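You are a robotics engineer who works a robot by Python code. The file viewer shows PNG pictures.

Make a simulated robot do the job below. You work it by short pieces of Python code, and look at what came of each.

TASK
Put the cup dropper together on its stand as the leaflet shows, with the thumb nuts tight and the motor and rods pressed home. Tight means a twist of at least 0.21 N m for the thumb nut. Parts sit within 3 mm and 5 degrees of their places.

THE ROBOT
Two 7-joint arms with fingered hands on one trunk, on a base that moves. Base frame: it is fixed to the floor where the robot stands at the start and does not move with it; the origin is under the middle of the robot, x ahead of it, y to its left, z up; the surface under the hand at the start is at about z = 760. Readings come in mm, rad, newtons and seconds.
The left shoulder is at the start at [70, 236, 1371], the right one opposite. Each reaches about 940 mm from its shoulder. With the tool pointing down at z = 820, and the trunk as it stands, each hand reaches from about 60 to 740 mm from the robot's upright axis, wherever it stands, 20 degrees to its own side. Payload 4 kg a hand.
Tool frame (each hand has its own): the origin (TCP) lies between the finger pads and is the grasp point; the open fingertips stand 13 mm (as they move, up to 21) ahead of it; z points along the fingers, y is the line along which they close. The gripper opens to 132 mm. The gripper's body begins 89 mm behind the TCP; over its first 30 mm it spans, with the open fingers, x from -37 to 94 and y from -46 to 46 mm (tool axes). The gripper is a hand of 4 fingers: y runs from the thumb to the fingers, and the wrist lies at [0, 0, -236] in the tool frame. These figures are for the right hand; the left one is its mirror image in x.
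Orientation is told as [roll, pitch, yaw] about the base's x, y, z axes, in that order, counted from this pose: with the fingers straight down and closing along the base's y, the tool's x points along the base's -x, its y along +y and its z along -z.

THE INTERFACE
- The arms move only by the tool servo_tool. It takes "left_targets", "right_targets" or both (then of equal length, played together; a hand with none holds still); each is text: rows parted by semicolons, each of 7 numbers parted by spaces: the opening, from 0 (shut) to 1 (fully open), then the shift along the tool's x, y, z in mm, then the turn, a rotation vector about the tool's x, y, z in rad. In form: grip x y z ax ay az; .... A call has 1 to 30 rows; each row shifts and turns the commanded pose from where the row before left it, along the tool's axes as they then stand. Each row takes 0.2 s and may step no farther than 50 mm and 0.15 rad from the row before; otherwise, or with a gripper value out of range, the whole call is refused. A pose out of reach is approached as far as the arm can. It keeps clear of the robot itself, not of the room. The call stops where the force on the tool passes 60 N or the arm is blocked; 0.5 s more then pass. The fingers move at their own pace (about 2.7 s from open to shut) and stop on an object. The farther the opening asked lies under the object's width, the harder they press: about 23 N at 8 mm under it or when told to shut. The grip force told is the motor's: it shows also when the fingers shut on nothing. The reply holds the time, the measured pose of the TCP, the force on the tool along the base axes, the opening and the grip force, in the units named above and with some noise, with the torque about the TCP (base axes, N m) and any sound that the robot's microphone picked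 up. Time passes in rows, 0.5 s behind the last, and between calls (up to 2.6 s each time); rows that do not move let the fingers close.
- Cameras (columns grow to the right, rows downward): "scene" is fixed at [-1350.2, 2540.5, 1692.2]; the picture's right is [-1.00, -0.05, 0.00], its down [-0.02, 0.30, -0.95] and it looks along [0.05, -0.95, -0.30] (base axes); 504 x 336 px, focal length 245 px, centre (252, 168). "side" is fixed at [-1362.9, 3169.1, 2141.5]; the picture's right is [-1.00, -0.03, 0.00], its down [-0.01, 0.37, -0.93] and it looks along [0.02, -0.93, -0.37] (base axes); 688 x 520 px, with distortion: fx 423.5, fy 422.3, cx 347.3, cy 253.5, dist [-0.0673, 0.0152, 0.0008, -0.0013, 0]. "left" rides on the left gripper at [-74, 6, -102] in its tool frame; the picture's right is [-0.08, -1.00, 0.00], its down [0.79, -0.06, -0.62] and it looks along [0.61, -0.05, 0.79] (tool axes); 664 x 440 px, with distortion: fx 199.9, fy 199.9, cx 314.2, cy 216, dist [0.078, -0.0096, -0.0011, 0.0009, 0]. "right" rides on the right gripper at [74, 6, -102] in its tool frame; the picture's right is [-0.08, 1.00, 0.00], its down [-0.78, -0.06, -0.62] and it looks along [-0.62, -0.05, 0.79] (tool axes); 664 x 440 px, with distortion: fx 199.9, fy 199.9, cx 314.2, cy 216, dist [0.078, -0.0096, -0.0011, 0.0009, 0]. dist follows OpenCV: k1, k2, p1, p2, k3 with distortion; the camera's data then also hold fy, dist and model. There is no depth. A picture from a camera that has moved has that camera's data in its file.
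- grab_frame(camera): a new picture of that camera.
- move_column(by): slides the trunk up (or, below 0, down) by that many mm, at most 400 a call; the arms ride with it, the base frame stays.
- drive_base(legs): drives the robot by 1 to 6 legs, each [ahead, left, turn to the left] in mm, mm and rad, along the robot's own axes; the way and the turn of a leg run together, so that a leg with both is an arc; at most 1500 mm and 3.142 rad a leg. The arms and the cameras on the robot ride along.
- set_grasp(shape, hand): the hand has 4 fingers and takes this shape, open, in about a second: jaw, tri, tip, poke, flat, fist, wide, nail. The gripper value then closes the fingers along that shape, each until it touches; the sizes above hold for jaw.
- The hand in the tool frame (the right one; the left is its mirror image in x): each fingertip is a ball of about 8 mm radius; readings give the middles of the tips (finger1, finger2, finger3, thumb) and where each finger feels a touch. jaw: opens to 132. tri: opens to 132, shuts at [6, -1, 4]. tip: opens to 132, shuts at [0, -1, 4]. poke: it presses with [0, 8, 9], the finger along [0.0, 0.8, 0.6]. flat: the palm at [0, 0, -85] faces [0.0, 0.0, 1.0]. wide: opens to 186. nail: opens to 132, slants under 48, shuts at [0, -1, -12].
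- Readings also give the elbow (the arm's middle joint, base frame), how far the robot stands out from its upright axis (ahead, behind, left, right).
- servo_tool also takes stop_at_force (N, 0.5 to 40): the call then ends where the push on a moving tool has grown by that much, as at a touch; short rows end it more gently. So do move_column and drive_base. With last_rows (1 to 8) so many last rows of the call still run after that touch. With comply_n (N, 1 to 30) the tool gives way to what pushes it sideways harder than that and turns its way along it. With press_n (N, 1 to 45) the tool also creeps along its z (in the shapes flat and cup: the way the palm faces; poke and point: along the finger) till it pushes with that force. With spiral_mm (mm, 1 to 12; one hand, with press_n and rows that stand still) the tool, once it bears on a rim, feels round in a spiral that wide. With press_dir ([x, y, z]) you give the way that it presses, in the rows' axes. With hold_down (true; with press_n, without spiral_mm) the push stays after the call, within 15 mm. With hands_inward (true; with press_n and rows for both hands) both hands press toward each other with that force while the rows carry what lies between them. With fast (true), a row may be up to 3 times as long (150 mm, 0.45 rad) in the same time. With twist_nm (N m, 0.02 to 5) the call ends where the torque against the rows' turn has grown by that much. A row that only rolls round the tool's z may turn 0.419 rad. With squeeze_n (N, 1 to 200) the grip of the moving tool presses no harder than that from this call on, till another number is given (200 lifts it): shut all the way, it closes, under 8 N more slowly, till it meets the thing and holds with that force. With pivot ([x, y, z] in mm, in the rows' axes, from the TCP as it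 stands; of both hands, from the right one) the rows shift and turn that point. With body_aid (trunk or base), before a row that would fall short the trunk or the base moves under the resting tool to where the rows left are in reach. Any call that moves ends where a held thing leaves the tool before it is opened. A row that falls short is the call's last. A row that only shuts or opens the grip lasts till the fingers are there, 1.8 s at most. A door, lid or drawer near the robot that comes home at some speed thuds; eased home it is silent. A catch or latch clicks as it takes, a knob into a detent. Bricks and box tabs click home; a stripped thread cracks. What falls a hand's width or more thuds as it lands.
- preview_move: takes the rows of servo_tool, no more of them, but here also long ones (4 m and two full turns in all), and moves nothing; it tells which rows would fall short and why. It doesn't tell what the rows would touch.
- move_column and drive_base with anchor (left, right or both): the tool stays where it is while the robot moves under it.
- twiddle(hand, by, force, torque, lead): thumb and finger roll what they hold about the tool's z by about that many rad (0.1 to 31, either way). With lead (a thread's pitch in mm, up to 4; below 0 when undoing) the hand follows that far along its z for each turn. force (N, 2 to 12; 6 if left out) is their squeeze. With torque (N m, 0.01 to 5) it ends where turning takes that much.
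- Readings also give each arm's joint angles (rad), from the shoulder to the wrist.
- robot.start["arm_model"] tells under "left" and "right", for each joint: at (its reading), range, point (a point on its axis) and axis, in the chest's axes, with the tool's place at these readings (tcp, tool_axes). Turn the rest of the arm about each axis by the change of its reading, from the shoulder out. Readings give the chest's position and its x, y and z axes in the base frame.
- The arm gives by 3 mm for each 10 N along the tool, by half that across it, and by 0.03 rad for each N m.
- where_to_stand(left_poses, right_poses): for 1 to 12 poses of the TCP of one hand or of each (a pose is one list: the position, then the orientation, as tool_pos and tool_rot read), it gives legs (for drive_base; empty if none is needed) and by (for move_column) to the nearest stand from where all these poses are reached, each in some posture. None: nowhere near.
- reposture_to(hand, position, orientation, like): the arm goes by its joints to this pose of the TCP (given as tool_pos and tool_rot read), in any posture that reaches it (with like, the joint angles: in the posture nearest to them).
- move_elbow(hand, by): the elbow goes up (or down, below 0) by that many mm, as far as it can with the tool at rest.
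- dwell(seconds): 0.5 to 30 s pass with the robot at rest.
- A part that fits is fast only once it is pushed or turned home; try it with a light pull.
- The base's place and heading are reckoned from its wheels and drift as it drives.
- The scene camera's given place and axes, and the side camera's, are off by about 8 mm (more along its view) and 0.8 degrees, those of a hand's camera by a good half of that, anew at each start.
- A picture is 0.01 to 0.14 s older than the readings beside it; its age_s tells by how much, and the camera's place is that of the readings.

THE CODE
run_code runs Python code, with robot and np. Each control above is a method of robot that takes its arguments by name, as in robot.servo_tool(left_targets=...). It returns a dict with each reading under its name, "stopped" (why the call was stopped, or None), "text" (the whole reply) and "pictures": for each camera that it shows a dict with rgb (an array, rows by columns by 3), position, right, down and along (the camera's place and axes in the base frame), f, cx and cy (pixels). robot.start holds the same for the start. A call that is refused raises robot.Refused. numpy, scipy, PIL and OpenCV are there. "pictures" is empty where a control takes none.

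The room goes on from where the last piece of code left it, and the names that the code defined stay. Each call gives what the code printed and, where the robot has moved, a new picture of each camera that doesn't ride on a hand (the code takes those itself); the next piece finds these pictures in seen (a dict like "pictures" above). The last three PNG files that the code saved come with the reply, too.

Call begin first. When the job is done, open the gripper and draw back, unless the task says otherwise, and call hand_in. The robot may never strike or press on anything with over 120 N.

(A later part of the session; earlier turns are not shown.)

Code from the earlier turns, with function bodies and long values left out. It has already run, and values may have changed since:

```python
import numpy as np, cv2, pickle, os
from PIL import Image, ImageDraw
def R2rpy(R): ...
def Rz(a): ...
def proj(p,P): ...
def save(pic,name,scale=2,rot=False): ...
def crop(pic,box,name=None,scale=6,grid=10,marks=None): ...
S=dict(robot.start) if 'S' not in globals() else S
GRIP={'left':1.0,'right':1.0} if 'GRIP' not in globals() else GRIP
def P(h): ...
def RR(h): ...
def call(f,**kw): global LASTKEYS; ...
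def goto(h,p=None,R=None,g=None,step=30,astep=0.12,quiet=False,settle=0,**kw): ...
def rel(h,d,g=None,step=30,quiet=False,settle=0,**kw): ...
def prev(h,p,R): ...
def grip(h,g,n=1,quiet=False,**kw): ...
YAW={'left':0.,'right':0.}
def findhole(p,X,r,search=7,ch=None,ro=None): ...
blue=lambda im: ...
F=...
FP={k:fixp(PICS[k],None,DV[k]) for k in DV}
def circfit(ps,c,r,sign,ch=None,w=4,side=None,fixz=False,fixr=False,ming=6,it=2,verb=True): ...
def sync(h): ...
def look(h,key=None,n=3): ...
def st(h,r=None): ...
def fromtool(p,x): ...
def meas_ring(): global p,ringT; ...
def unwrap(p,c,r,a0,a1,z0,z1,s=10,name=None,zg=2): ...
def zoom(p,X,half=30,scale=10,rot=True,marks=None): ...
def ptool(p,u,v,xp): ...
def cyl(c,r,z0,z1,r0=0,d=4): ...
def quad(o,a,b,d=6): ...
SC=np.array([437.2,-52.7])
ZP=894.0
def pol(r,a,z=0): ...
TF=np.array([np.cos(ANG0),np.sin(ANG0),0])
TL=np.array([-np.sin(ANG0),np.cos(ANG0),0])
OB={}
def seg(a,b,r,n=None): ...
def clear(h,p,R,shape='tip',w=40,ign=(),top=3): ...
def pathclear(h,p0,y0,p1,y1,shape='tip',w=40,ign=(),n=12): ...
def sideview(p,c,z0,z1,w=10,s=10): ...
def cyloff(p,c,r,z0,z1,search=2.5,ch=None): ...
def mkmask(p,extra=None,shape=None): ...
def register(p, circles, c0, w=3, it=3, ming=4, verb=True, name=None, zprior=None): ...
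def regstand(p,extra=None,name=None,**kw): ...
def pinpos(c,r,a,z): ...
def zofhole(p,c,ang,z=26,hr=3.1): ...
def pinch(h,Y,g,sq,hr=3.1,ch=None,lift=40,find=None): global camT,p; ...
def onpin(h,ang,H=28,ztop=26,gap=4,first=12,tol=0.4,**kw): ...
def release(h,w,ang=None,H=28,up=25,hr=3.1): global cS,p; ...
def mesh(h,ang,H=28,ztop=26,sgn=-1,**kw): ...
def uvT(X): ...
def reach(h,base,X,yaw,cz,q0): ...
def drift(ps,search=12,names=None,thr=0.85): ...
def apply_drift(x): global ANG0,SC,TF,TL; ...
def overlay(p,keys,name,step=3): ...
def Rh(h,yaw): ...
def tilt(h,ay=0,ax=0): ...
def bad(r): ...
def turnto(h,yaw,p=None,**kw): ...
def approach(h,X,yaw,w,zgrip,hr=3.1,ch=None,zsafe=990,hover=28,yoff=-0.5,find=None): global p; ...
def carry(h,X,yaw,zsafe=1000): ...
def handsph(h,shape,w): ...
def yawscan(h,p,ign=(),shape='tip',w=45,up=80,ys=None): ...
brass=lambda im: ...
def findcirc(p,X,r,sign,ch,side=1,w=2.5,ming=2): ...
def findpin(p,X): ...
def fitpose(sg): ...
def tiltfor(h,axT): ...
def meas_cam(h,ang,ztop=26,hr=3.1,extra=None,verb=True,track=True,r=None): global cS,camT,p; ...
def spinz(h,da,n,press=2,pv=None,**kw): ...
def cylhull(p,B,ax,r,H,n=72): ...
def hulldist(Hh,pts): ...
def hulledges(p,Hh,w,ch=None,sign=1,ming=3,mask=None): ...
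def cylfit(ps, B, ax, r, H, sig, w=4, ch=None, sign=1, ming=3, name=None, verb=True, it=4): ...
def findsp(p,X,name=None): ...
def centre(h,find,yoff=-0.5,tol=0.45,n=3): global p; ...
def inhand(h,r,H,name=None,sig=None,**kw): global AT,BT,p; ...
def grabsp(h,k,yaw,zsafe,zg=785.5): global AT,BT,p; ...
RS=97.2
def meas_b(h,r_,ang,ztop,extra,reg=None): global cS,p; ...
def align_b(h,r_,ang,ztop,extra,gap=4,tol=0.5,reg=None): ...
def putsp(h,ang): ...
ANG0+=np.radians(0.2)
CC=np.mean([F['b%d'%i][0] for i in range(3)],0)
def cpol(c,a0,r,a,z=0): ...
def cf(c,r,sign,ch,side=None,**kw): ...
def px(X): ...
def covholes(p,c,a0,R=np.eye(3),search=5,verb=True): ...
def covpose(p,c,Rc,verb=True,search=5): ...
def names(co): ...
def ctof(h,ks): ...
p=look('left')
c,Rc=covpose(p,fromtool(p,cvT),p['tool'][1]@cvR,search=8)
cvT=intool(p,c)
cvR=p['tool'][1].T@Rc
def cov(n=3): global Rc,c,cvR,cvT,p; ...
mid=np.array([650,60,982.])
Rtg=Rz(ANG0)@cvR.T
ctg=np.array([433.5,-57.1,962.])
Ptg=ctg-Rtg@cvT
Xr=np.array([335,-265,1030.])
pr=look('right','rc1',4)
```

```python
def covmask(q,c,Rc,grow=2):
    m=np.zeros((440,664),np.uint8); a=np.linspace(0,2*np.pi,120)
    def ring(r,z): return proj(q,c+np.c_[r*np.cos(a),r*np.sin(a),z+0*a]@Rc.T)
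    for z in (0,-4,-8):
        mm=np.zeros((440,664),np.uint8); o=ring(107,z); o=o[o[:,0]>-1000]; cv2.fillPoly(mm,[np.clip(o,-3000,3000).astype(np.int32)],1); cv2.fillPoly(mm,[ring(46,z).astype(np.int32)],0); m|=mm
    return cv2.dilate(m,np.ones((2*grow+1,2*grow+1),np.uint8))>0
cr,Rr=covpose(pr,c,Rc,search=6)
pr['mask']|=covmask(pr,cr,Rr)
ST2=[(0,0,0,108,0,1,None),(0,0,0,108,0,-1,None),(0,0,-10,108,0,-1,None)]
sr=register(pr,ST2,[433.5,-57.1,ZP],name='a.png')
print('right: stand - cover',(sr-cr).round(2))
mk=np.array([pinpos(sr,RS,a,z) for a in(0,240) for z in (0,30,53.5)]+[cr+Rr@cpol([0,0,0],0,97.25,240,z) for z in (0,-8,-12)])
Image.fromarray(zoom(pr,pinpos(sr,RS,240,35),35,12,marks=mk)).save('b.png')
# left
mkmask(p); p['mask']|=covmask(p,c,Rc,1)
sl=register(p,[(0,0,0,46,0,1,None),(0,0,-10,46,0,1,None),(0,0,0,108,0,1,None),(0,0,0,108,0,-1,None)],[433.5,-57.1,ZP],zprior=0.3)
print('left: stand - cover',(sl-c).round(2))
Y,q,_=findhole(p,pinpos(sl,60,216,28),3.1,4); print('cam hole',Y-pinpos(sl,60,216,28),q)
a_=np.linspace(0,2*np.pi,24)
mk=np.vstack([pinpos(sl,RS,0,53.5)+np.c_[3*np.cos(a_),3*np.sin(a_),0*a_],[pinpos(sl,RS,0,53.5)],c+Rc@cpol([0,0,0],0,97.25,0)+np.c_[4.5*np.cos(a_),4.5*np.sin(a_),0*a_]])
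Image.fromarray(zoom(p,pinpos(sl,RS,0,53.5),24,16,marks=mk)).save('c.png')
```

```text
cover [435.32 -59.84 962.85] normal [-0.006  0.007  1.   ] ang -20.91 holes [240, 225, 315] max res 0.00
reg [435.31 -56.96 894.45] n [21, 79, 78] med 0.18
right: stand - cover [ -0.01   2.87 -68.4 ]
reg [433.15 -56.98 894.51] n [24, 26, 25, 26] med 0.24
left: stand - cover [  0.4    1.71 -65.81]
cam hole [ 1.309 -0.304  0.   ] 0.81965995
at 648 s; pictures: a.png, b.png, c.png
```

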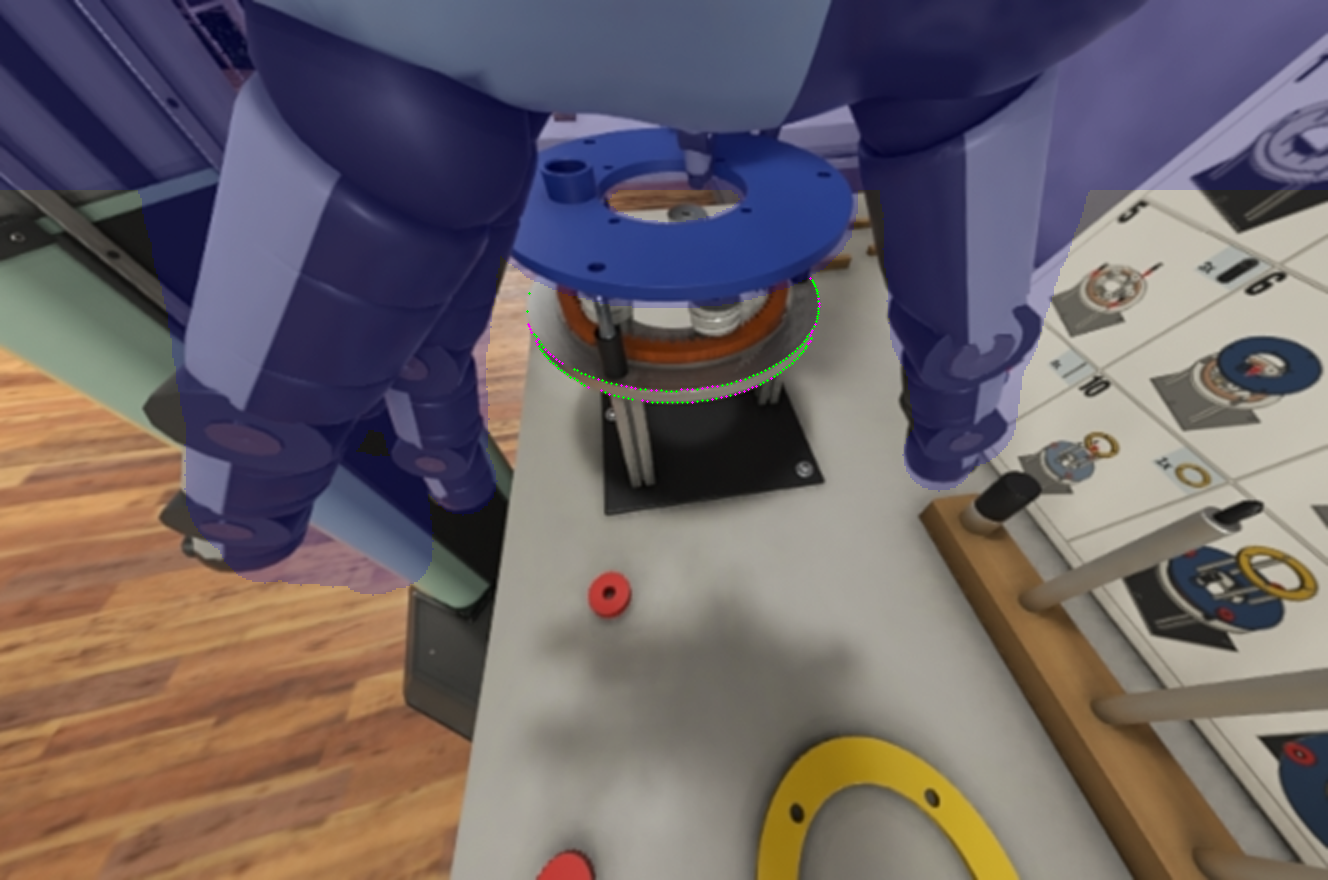

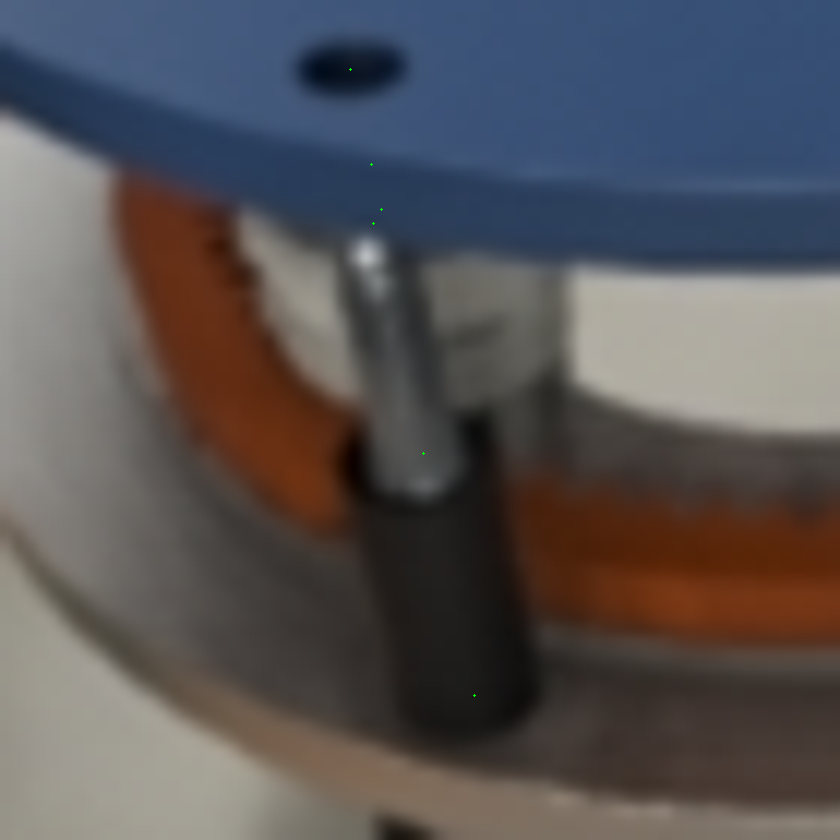

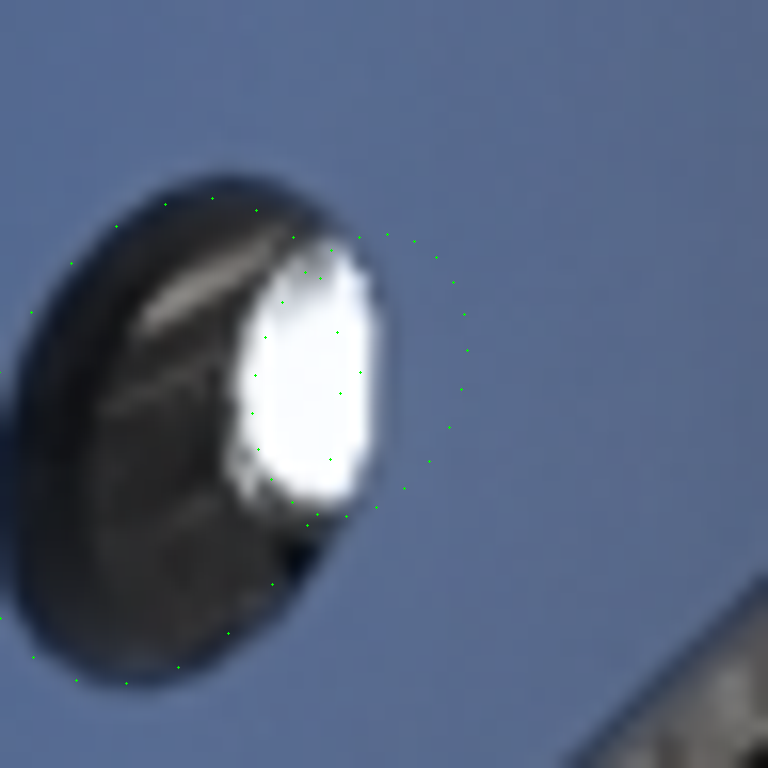

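```python
def covrel():
    global sl
    cov(); mkmask(p); p['mask']|=covmask(p,c,Rc,1)
    sl=register(p,[(0,0,0,46,0,1,None),(0,0,-10,46,0,1,None),(0,0,0,108,0,1,None),(0,0,0,108,0,-1,None)],[433.5,-57.1,ZP],zprior=0.3)
    print('left: stand - cover',(sl-c).round(2))
    mk=np.vstack([pinpos(sl,RS,0,53.5)+np.c_[3*np.cos(a_),3*np.sin(a_),0*a_],[pinpos(sl,RS,0,53.5)],c+Rc@cpol([0,0,0],0,97.25,0)+np.c_[4.5*np.cos(a_),4.5*np.sin(a_),0*a_]])
    Image.fromarray(zoom(p,c+Rc@cpol([0,0,0],0,97.25,0),24,16,marks=mk)).save('c.png')
r=rel('left',[-0.3,1.9,0],settle=2); covrel()
pr=look('right',None,4); cr,Rr=covpose(pr,cr+[0,2,0],Rr,search=6); pr['mask']|=covmask(pr,cr,Rr); sr=register(pr,ST2,[433.5,-57.1,ZP]); print('right: stand - cover',(sr-cr).round(2))
mk=np.array([cr+Rr@cpol([0,0,0],0,97.25,240)+[0,0,z] for z in np.arange(0,-40,-4)])
Image.fromarray(zoom(pr,pinpos(sr,RS,240,45),30,14,marks=mk)).save('b.png')
```

```text
l t=649 pos [500.  -12.2 962.2] rpy [-0.028  0.01  -0.965] F [ 0.  -0.3 -3. ] M [ 0.13 -0.18 -0.05] w 53.3 ff 23.4  {'left_touch': [[-22.6, 26.4, 4.4], [-0.3, 29.2, 5.2], [22.0, 27.1, 4.8], [0.3, -31.1, 2.8]], 'left_mean force': [0.37, 0.29, -3.04]}
cover [434.07 -55.07 961.86] normal [-0.006  0.006  1.   ] ang -21.08 holes [120, 240, 225, 315] max res 0.02
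centre in tool [ -0.23 -78.99   2.79] normal in tool [ 0.018 -0.03  -0.999]
reg [434.36 -55.41 895.74] n [24, 26, 23, 25] med 0.29
left: stand - cover [  0.29  -0.34 -66.11]
cover [434.9  -58.01 962.6 ] normal [-0.006  0.007  1.   ] ang -20.89 holes [240, 315] max res 0.00
reg [435.44 -56.83 894.39] n [23, 80, 79] med 0.18
right: stand - cover [  0.54   1.18 -68.22]
at 649 s; pictures: scene, side, c.png, b.png
```

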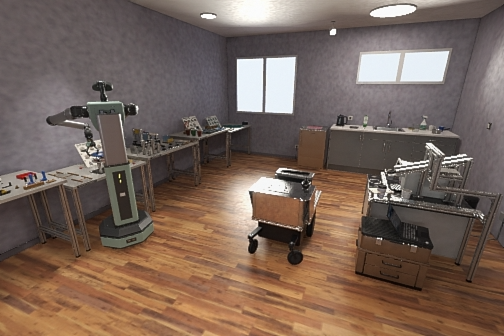

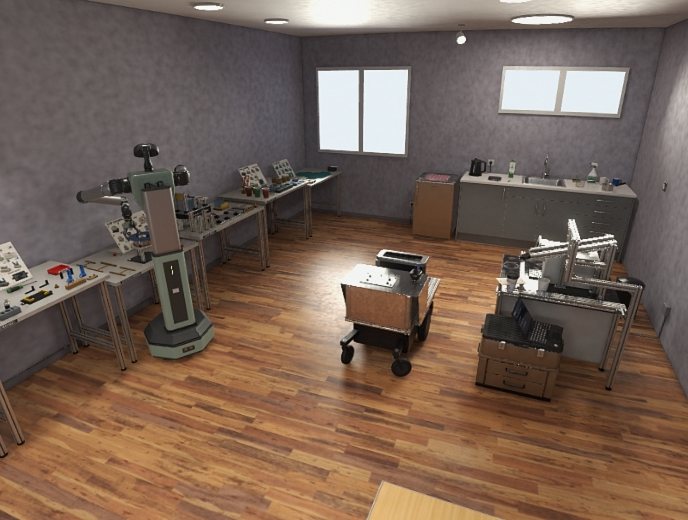

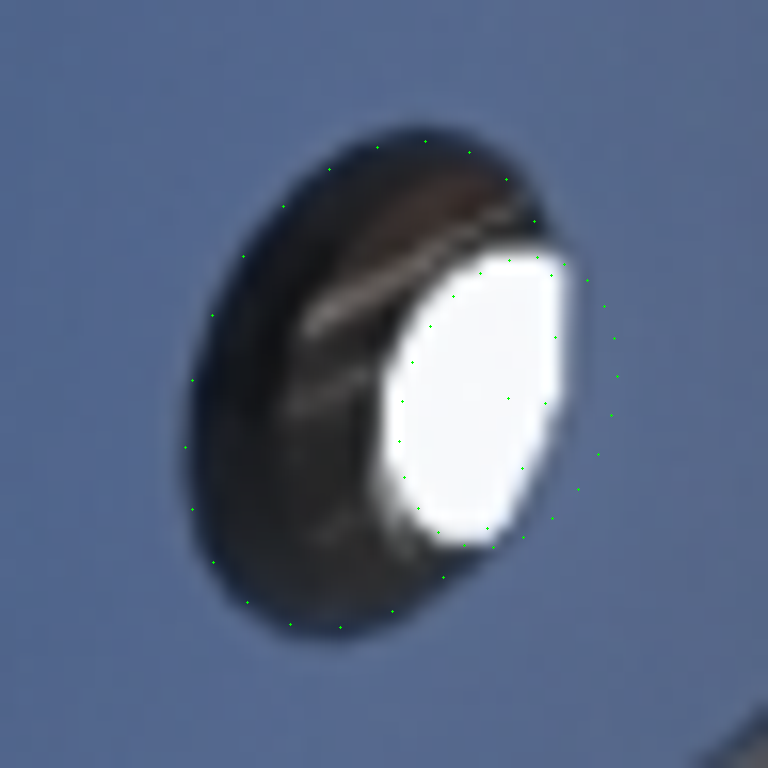

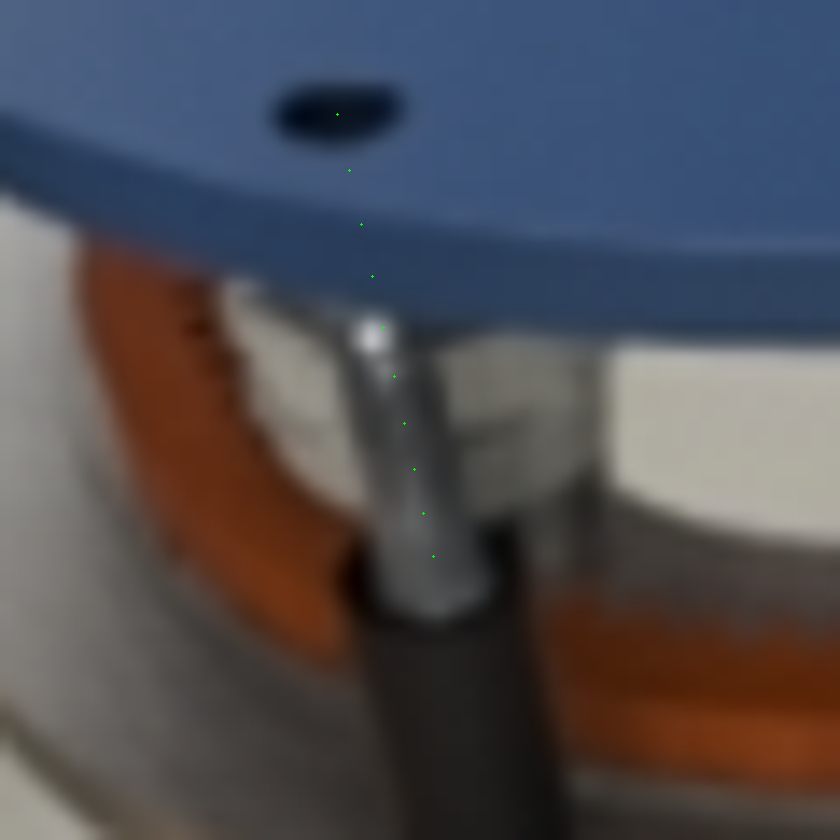

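```python
r=rel('left',[0,0,-14],step=1.5,stop_at_force=2.5,settle=1)
p=look('left'); save(p,'a.png',rot=True)
pr=look('right'); Image.fromarray(zoom(pr,[433,-57,930],110,5)).save('b.png')
```

```text
l t=652 pos [498.7 -12.4 948.6] rpy [-0.028  0.01  -0.965] F [ 0.9 -0.4 -3.6] M [ 0.1  -0.2  -0.02] w 53.3 ff 23.4  {'left_touch': [[-22.3, 25.9, 4.9], [0.0, 29.6, 4.6], [22.0, 26.9, 4.9], [-0.3, -32.7, 3.1]]}
at 652 s; pictures: scene, side, a.png, b.png
```

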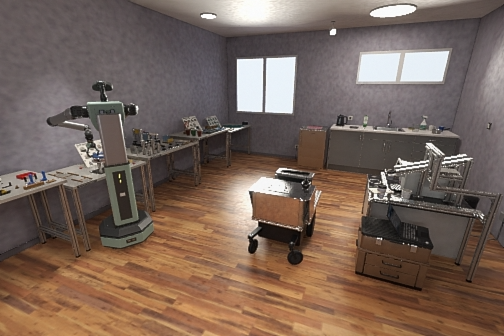

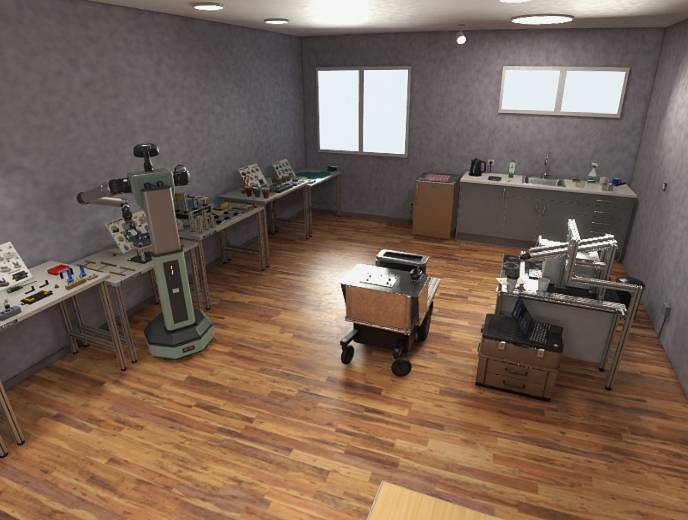

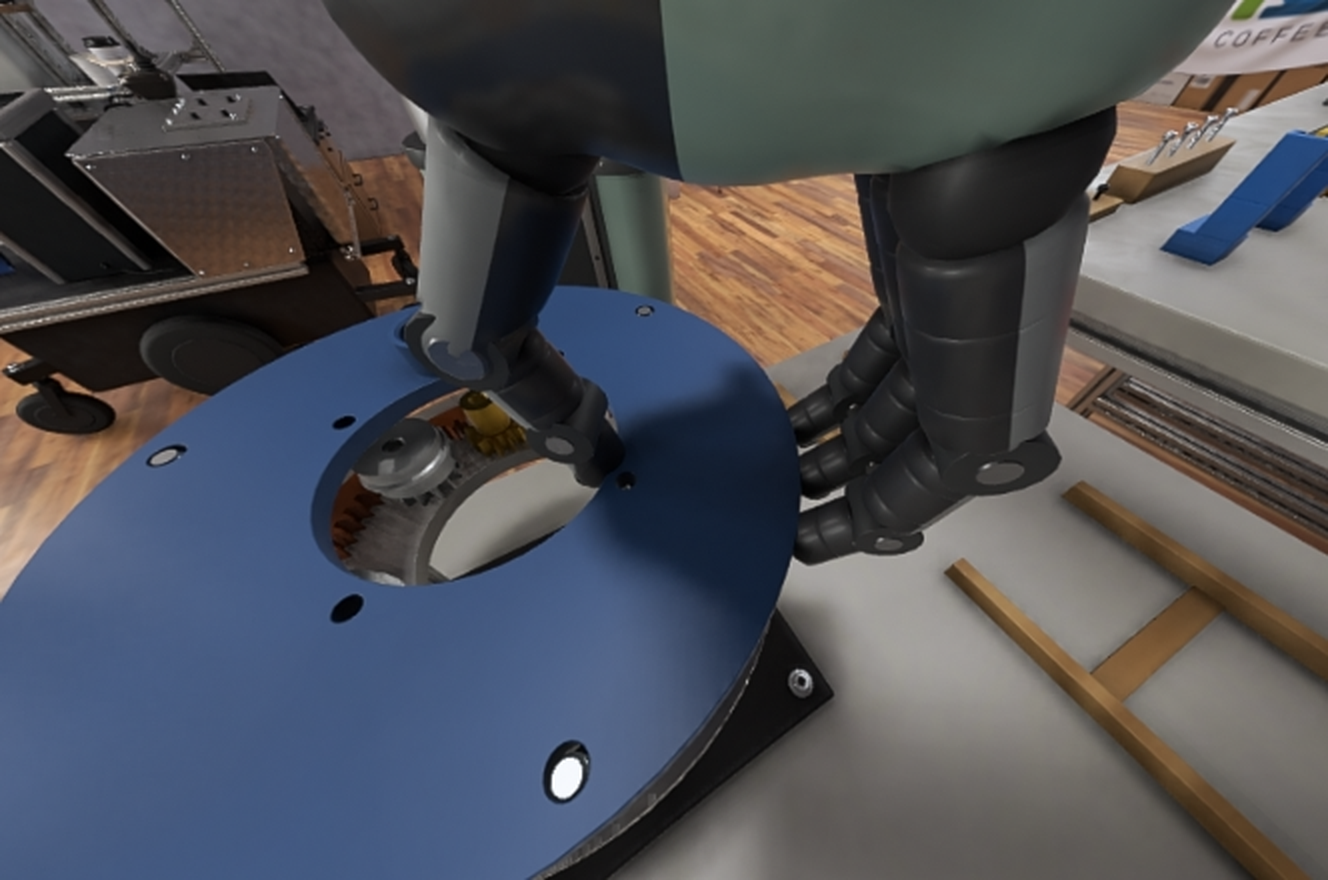

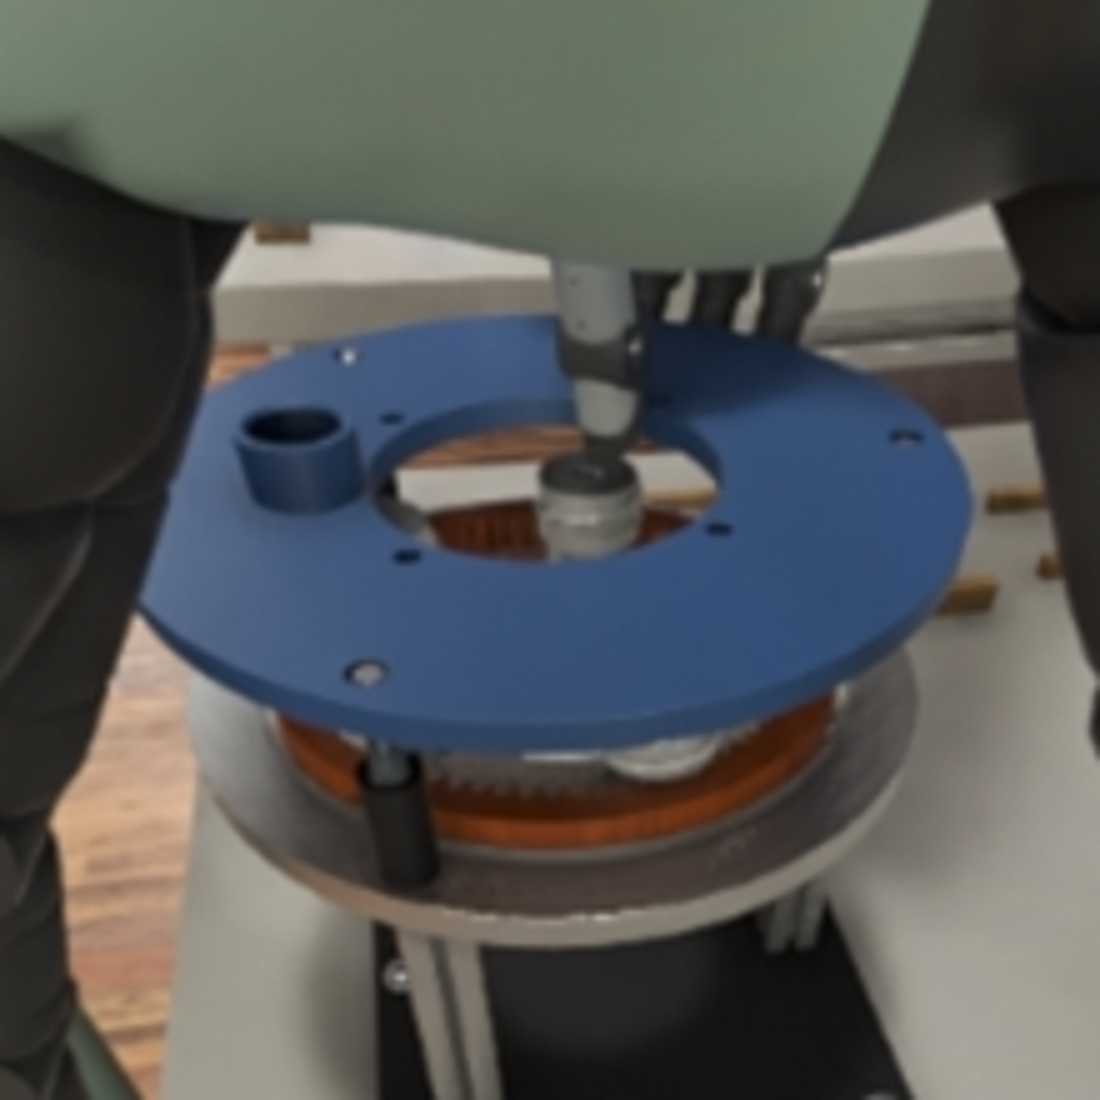

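```python
r=rel('left',[0,0,-18],step=1.5,stop_at_force=3,settle=1)
r=robot.dwell(seconds=0.6); S.update(r); print(S['left_mean force'],S['left_moment'])
p=look('left'); save(p,'a.png',rot=True); print(P('left'))
pr=look('right'); Image.fromarray(zoom(pr,[433,-57,930],110,5)).save('b.png')
```

```text
l t=655 pos [499.  -13.1 932. ] rpy [-0.029  0.009 -0.966] F [ 0.1 -0.2 -0.7] M [ 0.1  -0.13  0.01] w 53.2 ff 22.8 | STOP: stopped in row 13 (left hand): the force on the tool changed by as much as was asked; the commanded pose now l {'left_touch': [[-21.9, 26.8, 5.6], [-0.6, 29.3, 4.7], [22.3, 27.9, 4.7], [0.7, -32.3, 2.6]]}
[0.06, 0.22, -1.54] [0.12, -0.11, -0.01]
[497.543 -11.752 931.443]
at 656 s; pictures: scene, side, a.png, b.png
```

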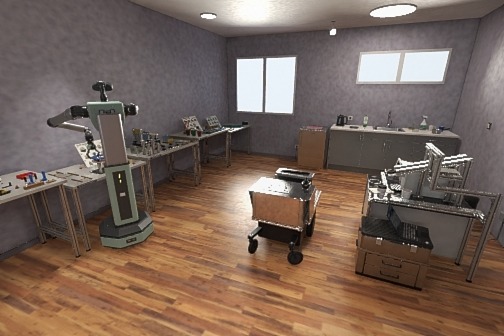

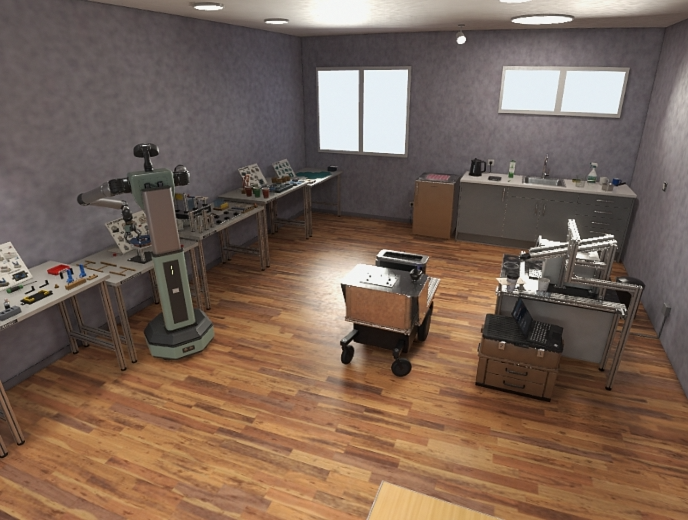

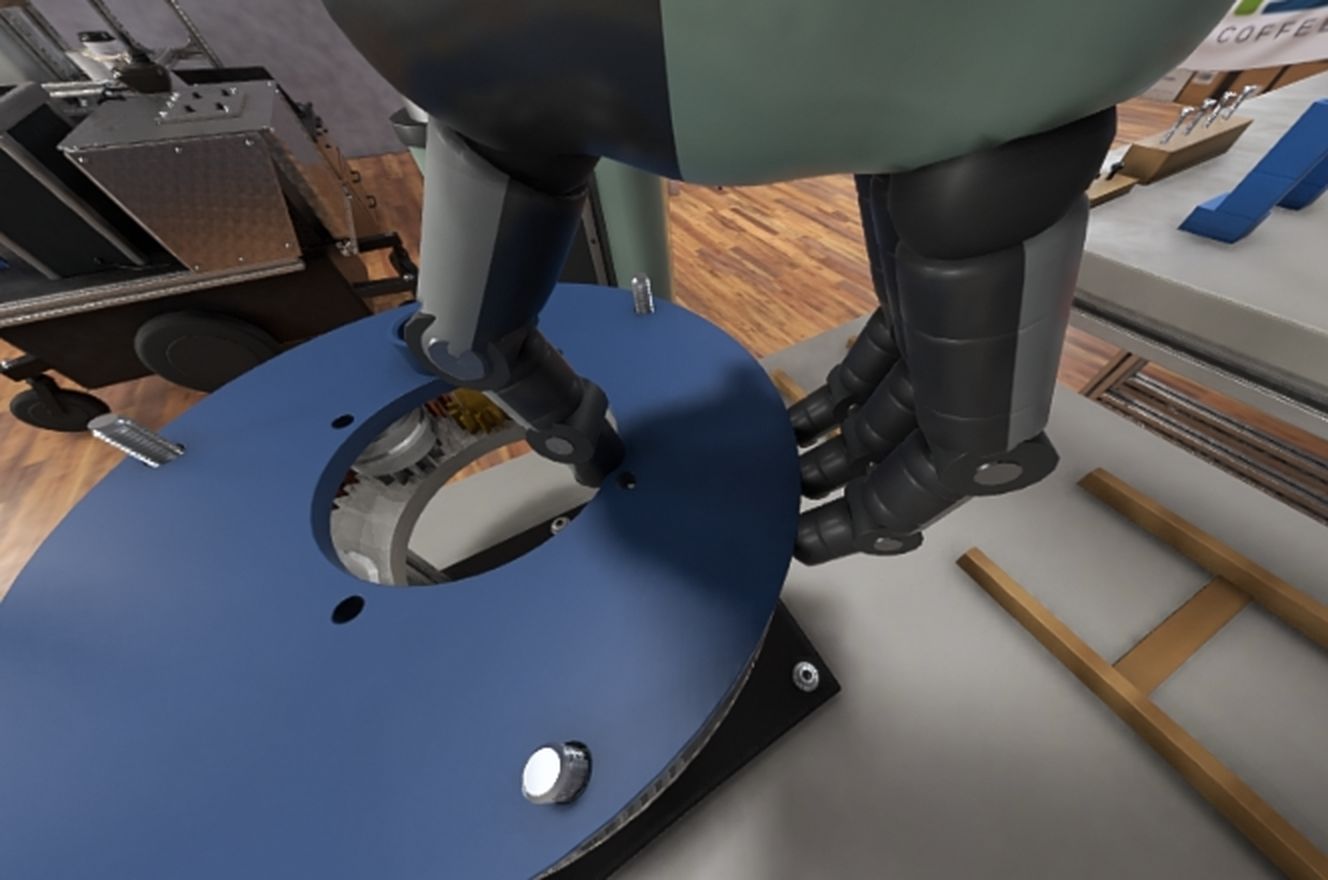

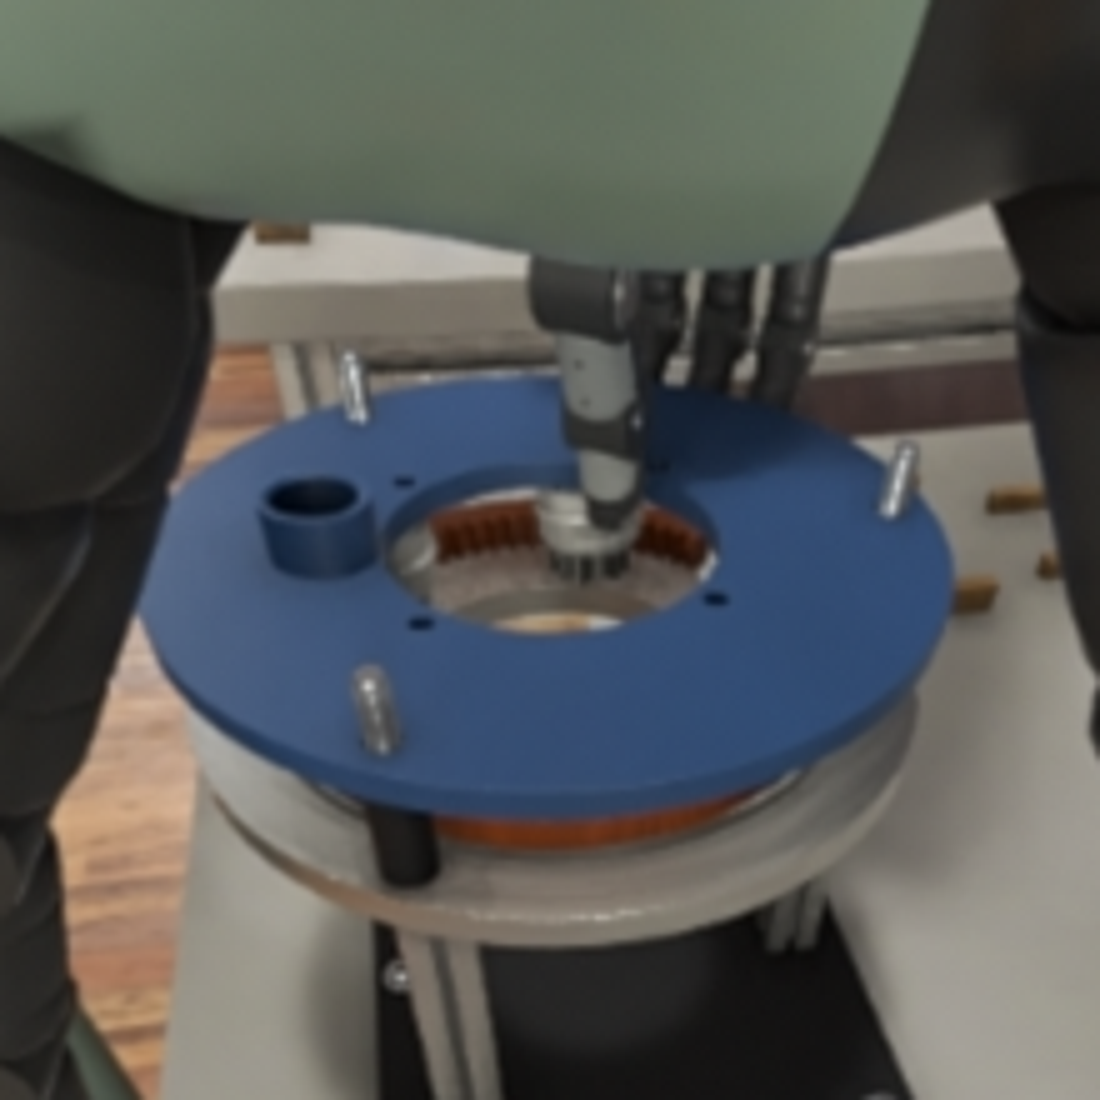

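```python
grip('left',76/132,3); 
sync('left'); r=rel('left',[0,0,45],step=6,settle=1,stop_at_force=4)
p=look('left','cv_on',4); save(p,'a.png',rot=True); mkmask(p)
pr=look('right',None,4); Image.fromarray(zoom(pr,[433,-57,930],110,5)).save('b.png')
mkmask(pr); pr['mask']|=covmask(pr,np.array([435.4,-56.8,932.4]),np.eye(3)); sr=register(pr,ST2,[433.5,-57.1,ZP])
pr['mask']=None
COV=[(0,0,0,107,-1,1,blue),(0,0,-8,107,-1,-1,blue),(0,0,0,46,1,-1,blue),(0,0,-8,46,1,1,blue)]
cr=register(pr,COV,sr+[0,0,38]); print(cr-sr)
cl=register(p,COV,[433.5,-57.1,932]);
```

```text
l t=657 pos [500.3 -13.7 931.7] rpy [-0.029  0.011 -0.966] F [-1.  -0.4 -0.8] M [-0.02 -0.02  0.03] w 76.7 ff 0.0  {'left_mean force': [-0.18, 0.19, -0.02]}
l t=660 pos [498.3 -12.9 976.5] rpy [-0.029  0.011 -0.966] F [-0.2  0.  -0.4] M [ 0.03  0.04 -0.02] w 76.7 ff 0.1  
reg [435.24 -56.96 894.33] n [6, 66, 78] med 0.24
reg [435.01 -59.25 932.21] n [86, 71, 40, 35] med 0.56
[-0.235 -2.287 37.875]
reg [432.37 -58.62 932.8 ] n [136, 27, 34, 38] med 0.34
at 660 s; pictures: scene, side, a.png, b.png
```

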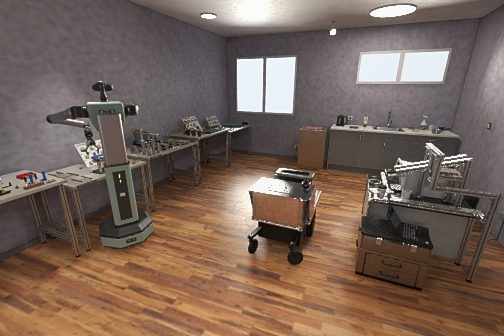

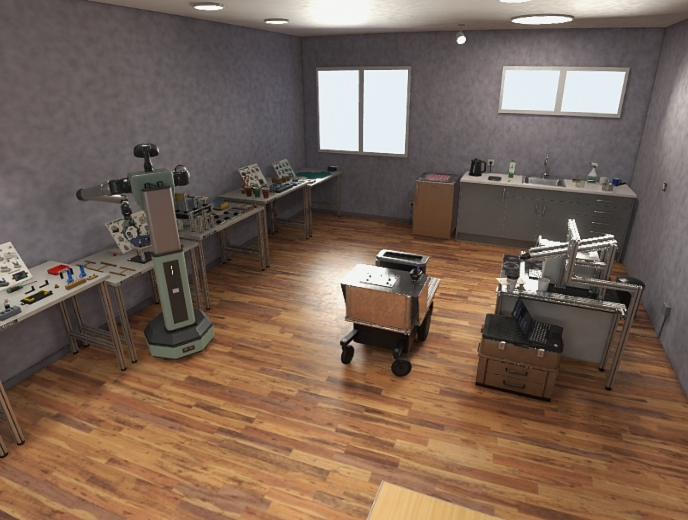

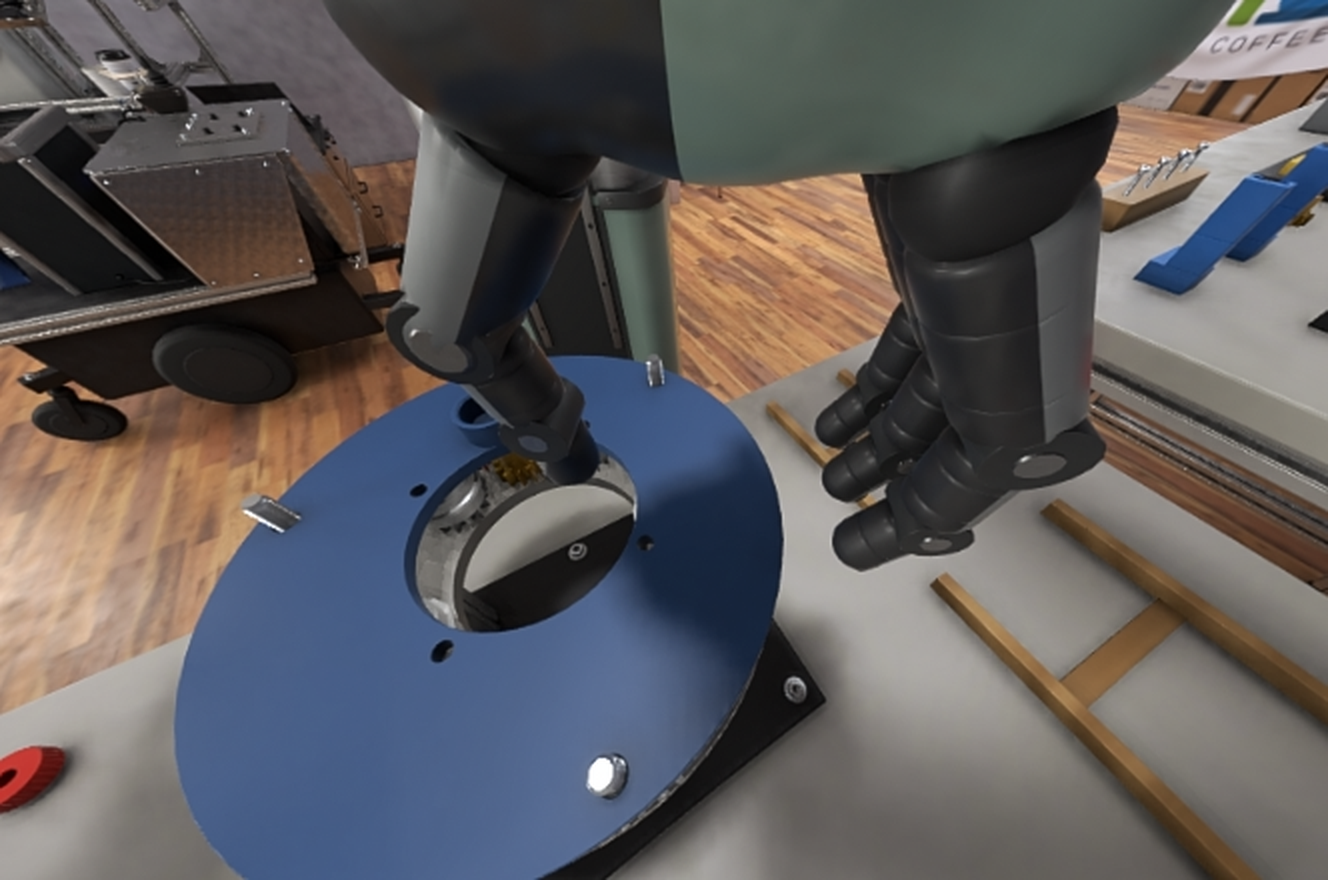

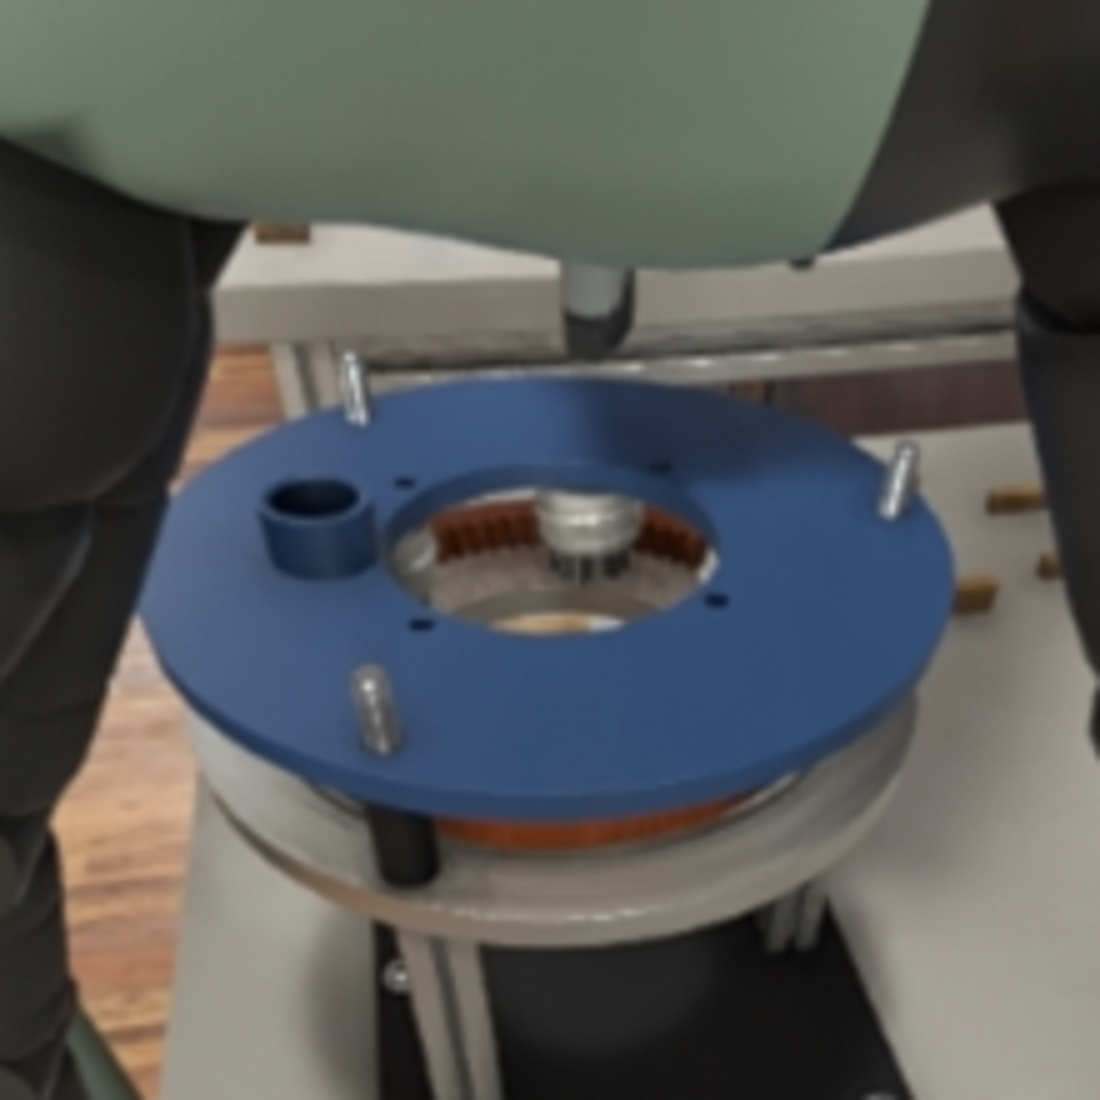

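```python
pc=FP['cv_on']; mkmask(pc); cl,Rl=covpose(pc,np.array([433.5,-57.1,932]),Rz(ANG0))
x=circfit([pc],cl,107.5,-1,blue,side=1,w=3,fixz=True); x=circfit([pc],cl,46,1,blue,side=-1,w=3,fixz=True)
# obstacle model: cover now on the stand
dcv=np.r_[SC,932]-CC; OB['cover']=OB['cover']+dcv; print(OB['cover'].min(0),OB['cover'].max(0))
for k_ in list(F):
    if k_[0]=='b': F[k_]=(list(np.array(F[k_][0])+dcv),)+F[k_][1:]
for k_ in ['m0','m1','m2','m3','m4','b0','b1','b2']: F.pop(k_)
sync('right'); GRIP['right']=44/132; goto('right',[300,-300,1040],quiet=True); turnto('right',0.3,[200,-350,1100],quiet=True); st('right')
sync('left'); goto('left',[600,-10,1000],Rh('left',-0.96),quiet=True); YAW['left']=-0.96
call('set_grasp',shape='tip',hand='left'); GRIP['left']=46/132
N3=np.array(F['n3'][0]); yawscan('left',N3+[0,0,0],ign=('n3',),w=46,up=160,ys=np.arange(-1.6,4.2,0.3))
```

```text
cover [432.03 -58.1  931.92] normal [ 0.    -0.001  1.   ] ang -21.01 holes [45, 225, 315] max res 0.00
circle [431.455 -58.485 931.925 107.571] n 60 med res 0.19
circle [431.803 -58.087 931.925  46.334] n 35 med res 0.07
[ 325.566 -164.926  923.957] [539.559  49.066 948.957]
r t=663 pos [ 197.9 -348.5 1100.2] rpy [-0.004 -0.008  0.302] F [ 0.8 -0.7  0.6] M [0.   0.01 0.04] w 44.7 ff 0.0  
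-1.60:(-16.1, 'leaflet')  -1.30:(-15.0, 'leaflet')  -1.00:(-14.6, 'leaflet')  -0.70:(-8.6, 'leaflet')  -0.40:(-6.3, 'leaflet')  -0.10:(-0.5, 'leaflet')  0.20:(-3.5, 'leaflet')  0.50:(3.1, 'leaflet')  0.80:(3.7, 'leaflet')  1.10:(8.9, 'leaflet')  1.40:(13.8, 'leaflet')  1.70:(13.8, 'leaflet')  2.00:(-3.6, 'leaflet')  2.30:(-9.9, 'leaflet')  2.60:(-7.5, 'leaflet')  2.90:(-9.5, 'leaflet')  3.20:(-10.9, 'leaflet')  3.50:(-9.1, 'leaflet')  3.80:(-9.9, 'leaflet')  4.10:(-8.9, 'leaflet')
at 665 s; pictures: scene, side
```

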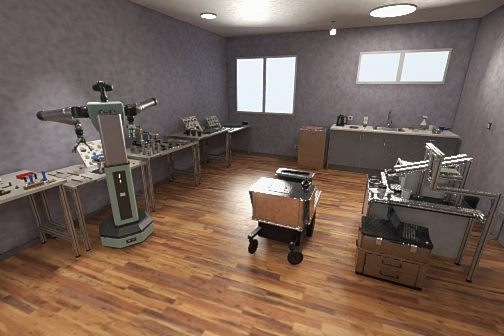

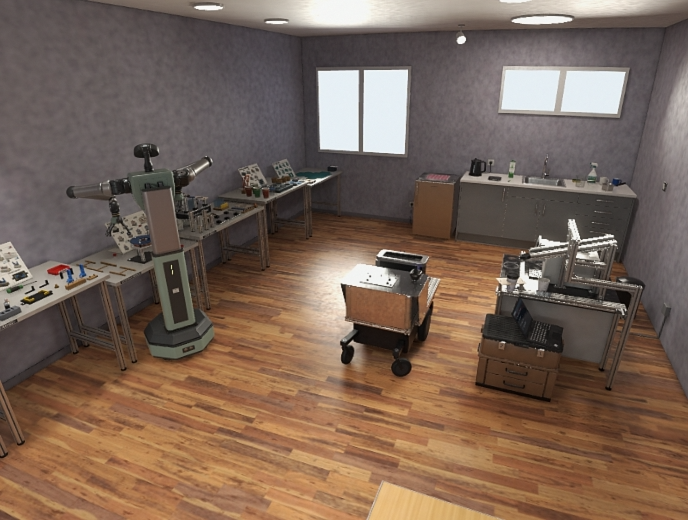

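```python
Lf=OB['leaflet']; uvz=np.c_[Lf@TF,Lf@TL,Lf[:,2]]; print(uvz.min(0),uvz.max(0),'nut',N3@TF,N3@TL)
e=uvz[uvz[:,1]>uvz[:,1].max()-12]; 
for z0 in range(760,1040,40):
    m=(e[:,2]>=z0)&(e[:,2]<z0+40)
    if m.any(): print(z0,e[m].min(0).round(0),e[m].max(0).round(0))
sync('left'); r=turnto('left',1.35,[660,10,1000],quiet=True)
r=robot.move_column(by=-100); S.update(r); sync('left')
r=goto('left',[720,-30,880],Rh('left',1.35),step=15,settle=1); print(S['left_joint angles'],S['left_elbow'],clear('left',P('left'),RR('left')))
p=look('left','n3a',4)
ed=Lf[uvz[:,1]>uvz[:,1].max()-3]
im=crop(p,(0,0,664,440),scale=2,grid=0,marks=proj(p,np.vstack([ed,N3]))); Image.fromarray(im[::-1,::-1]).save('a.png')
```

```text
[ 691.795 -304.783  768.2  ] [ 872.257  121.02  1035.705] nut 730.0308034839013 172.84325809253843
760 [692. 109. 770.] [872. 121. 799.]
800 [708. 109. 801.] [832. 121. 837.]
840 [730. 109. 840.] [832. 121. 879.]
880 [752. 109. 882.] [832. 121. 917.]
920 [771. 109. 921.] [832. 121. 959.]
960 [792. 109. 963.] [ 832.  121. 1000.]
1000 [ 814.  109. 1000.] [ 832.  121. 1036.]
l t=673 pos [720.3 -30.6 879.9] rpy [0.001 0.001 1.352] F [-0.4  0.1 -0.1] M [-0.01  0.03 -0.02] w 46.9 ff 0.0  
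[1.374, 1.124, -1.805, 1.915, -1.206, -0.218, -0.087] [763.5, 229.9, 1298.6] [(69.2, 'plate'), (76.3, 'cover'), (93.2, 'ring')]
at 673 s; pictures: scene, side, a.png
```

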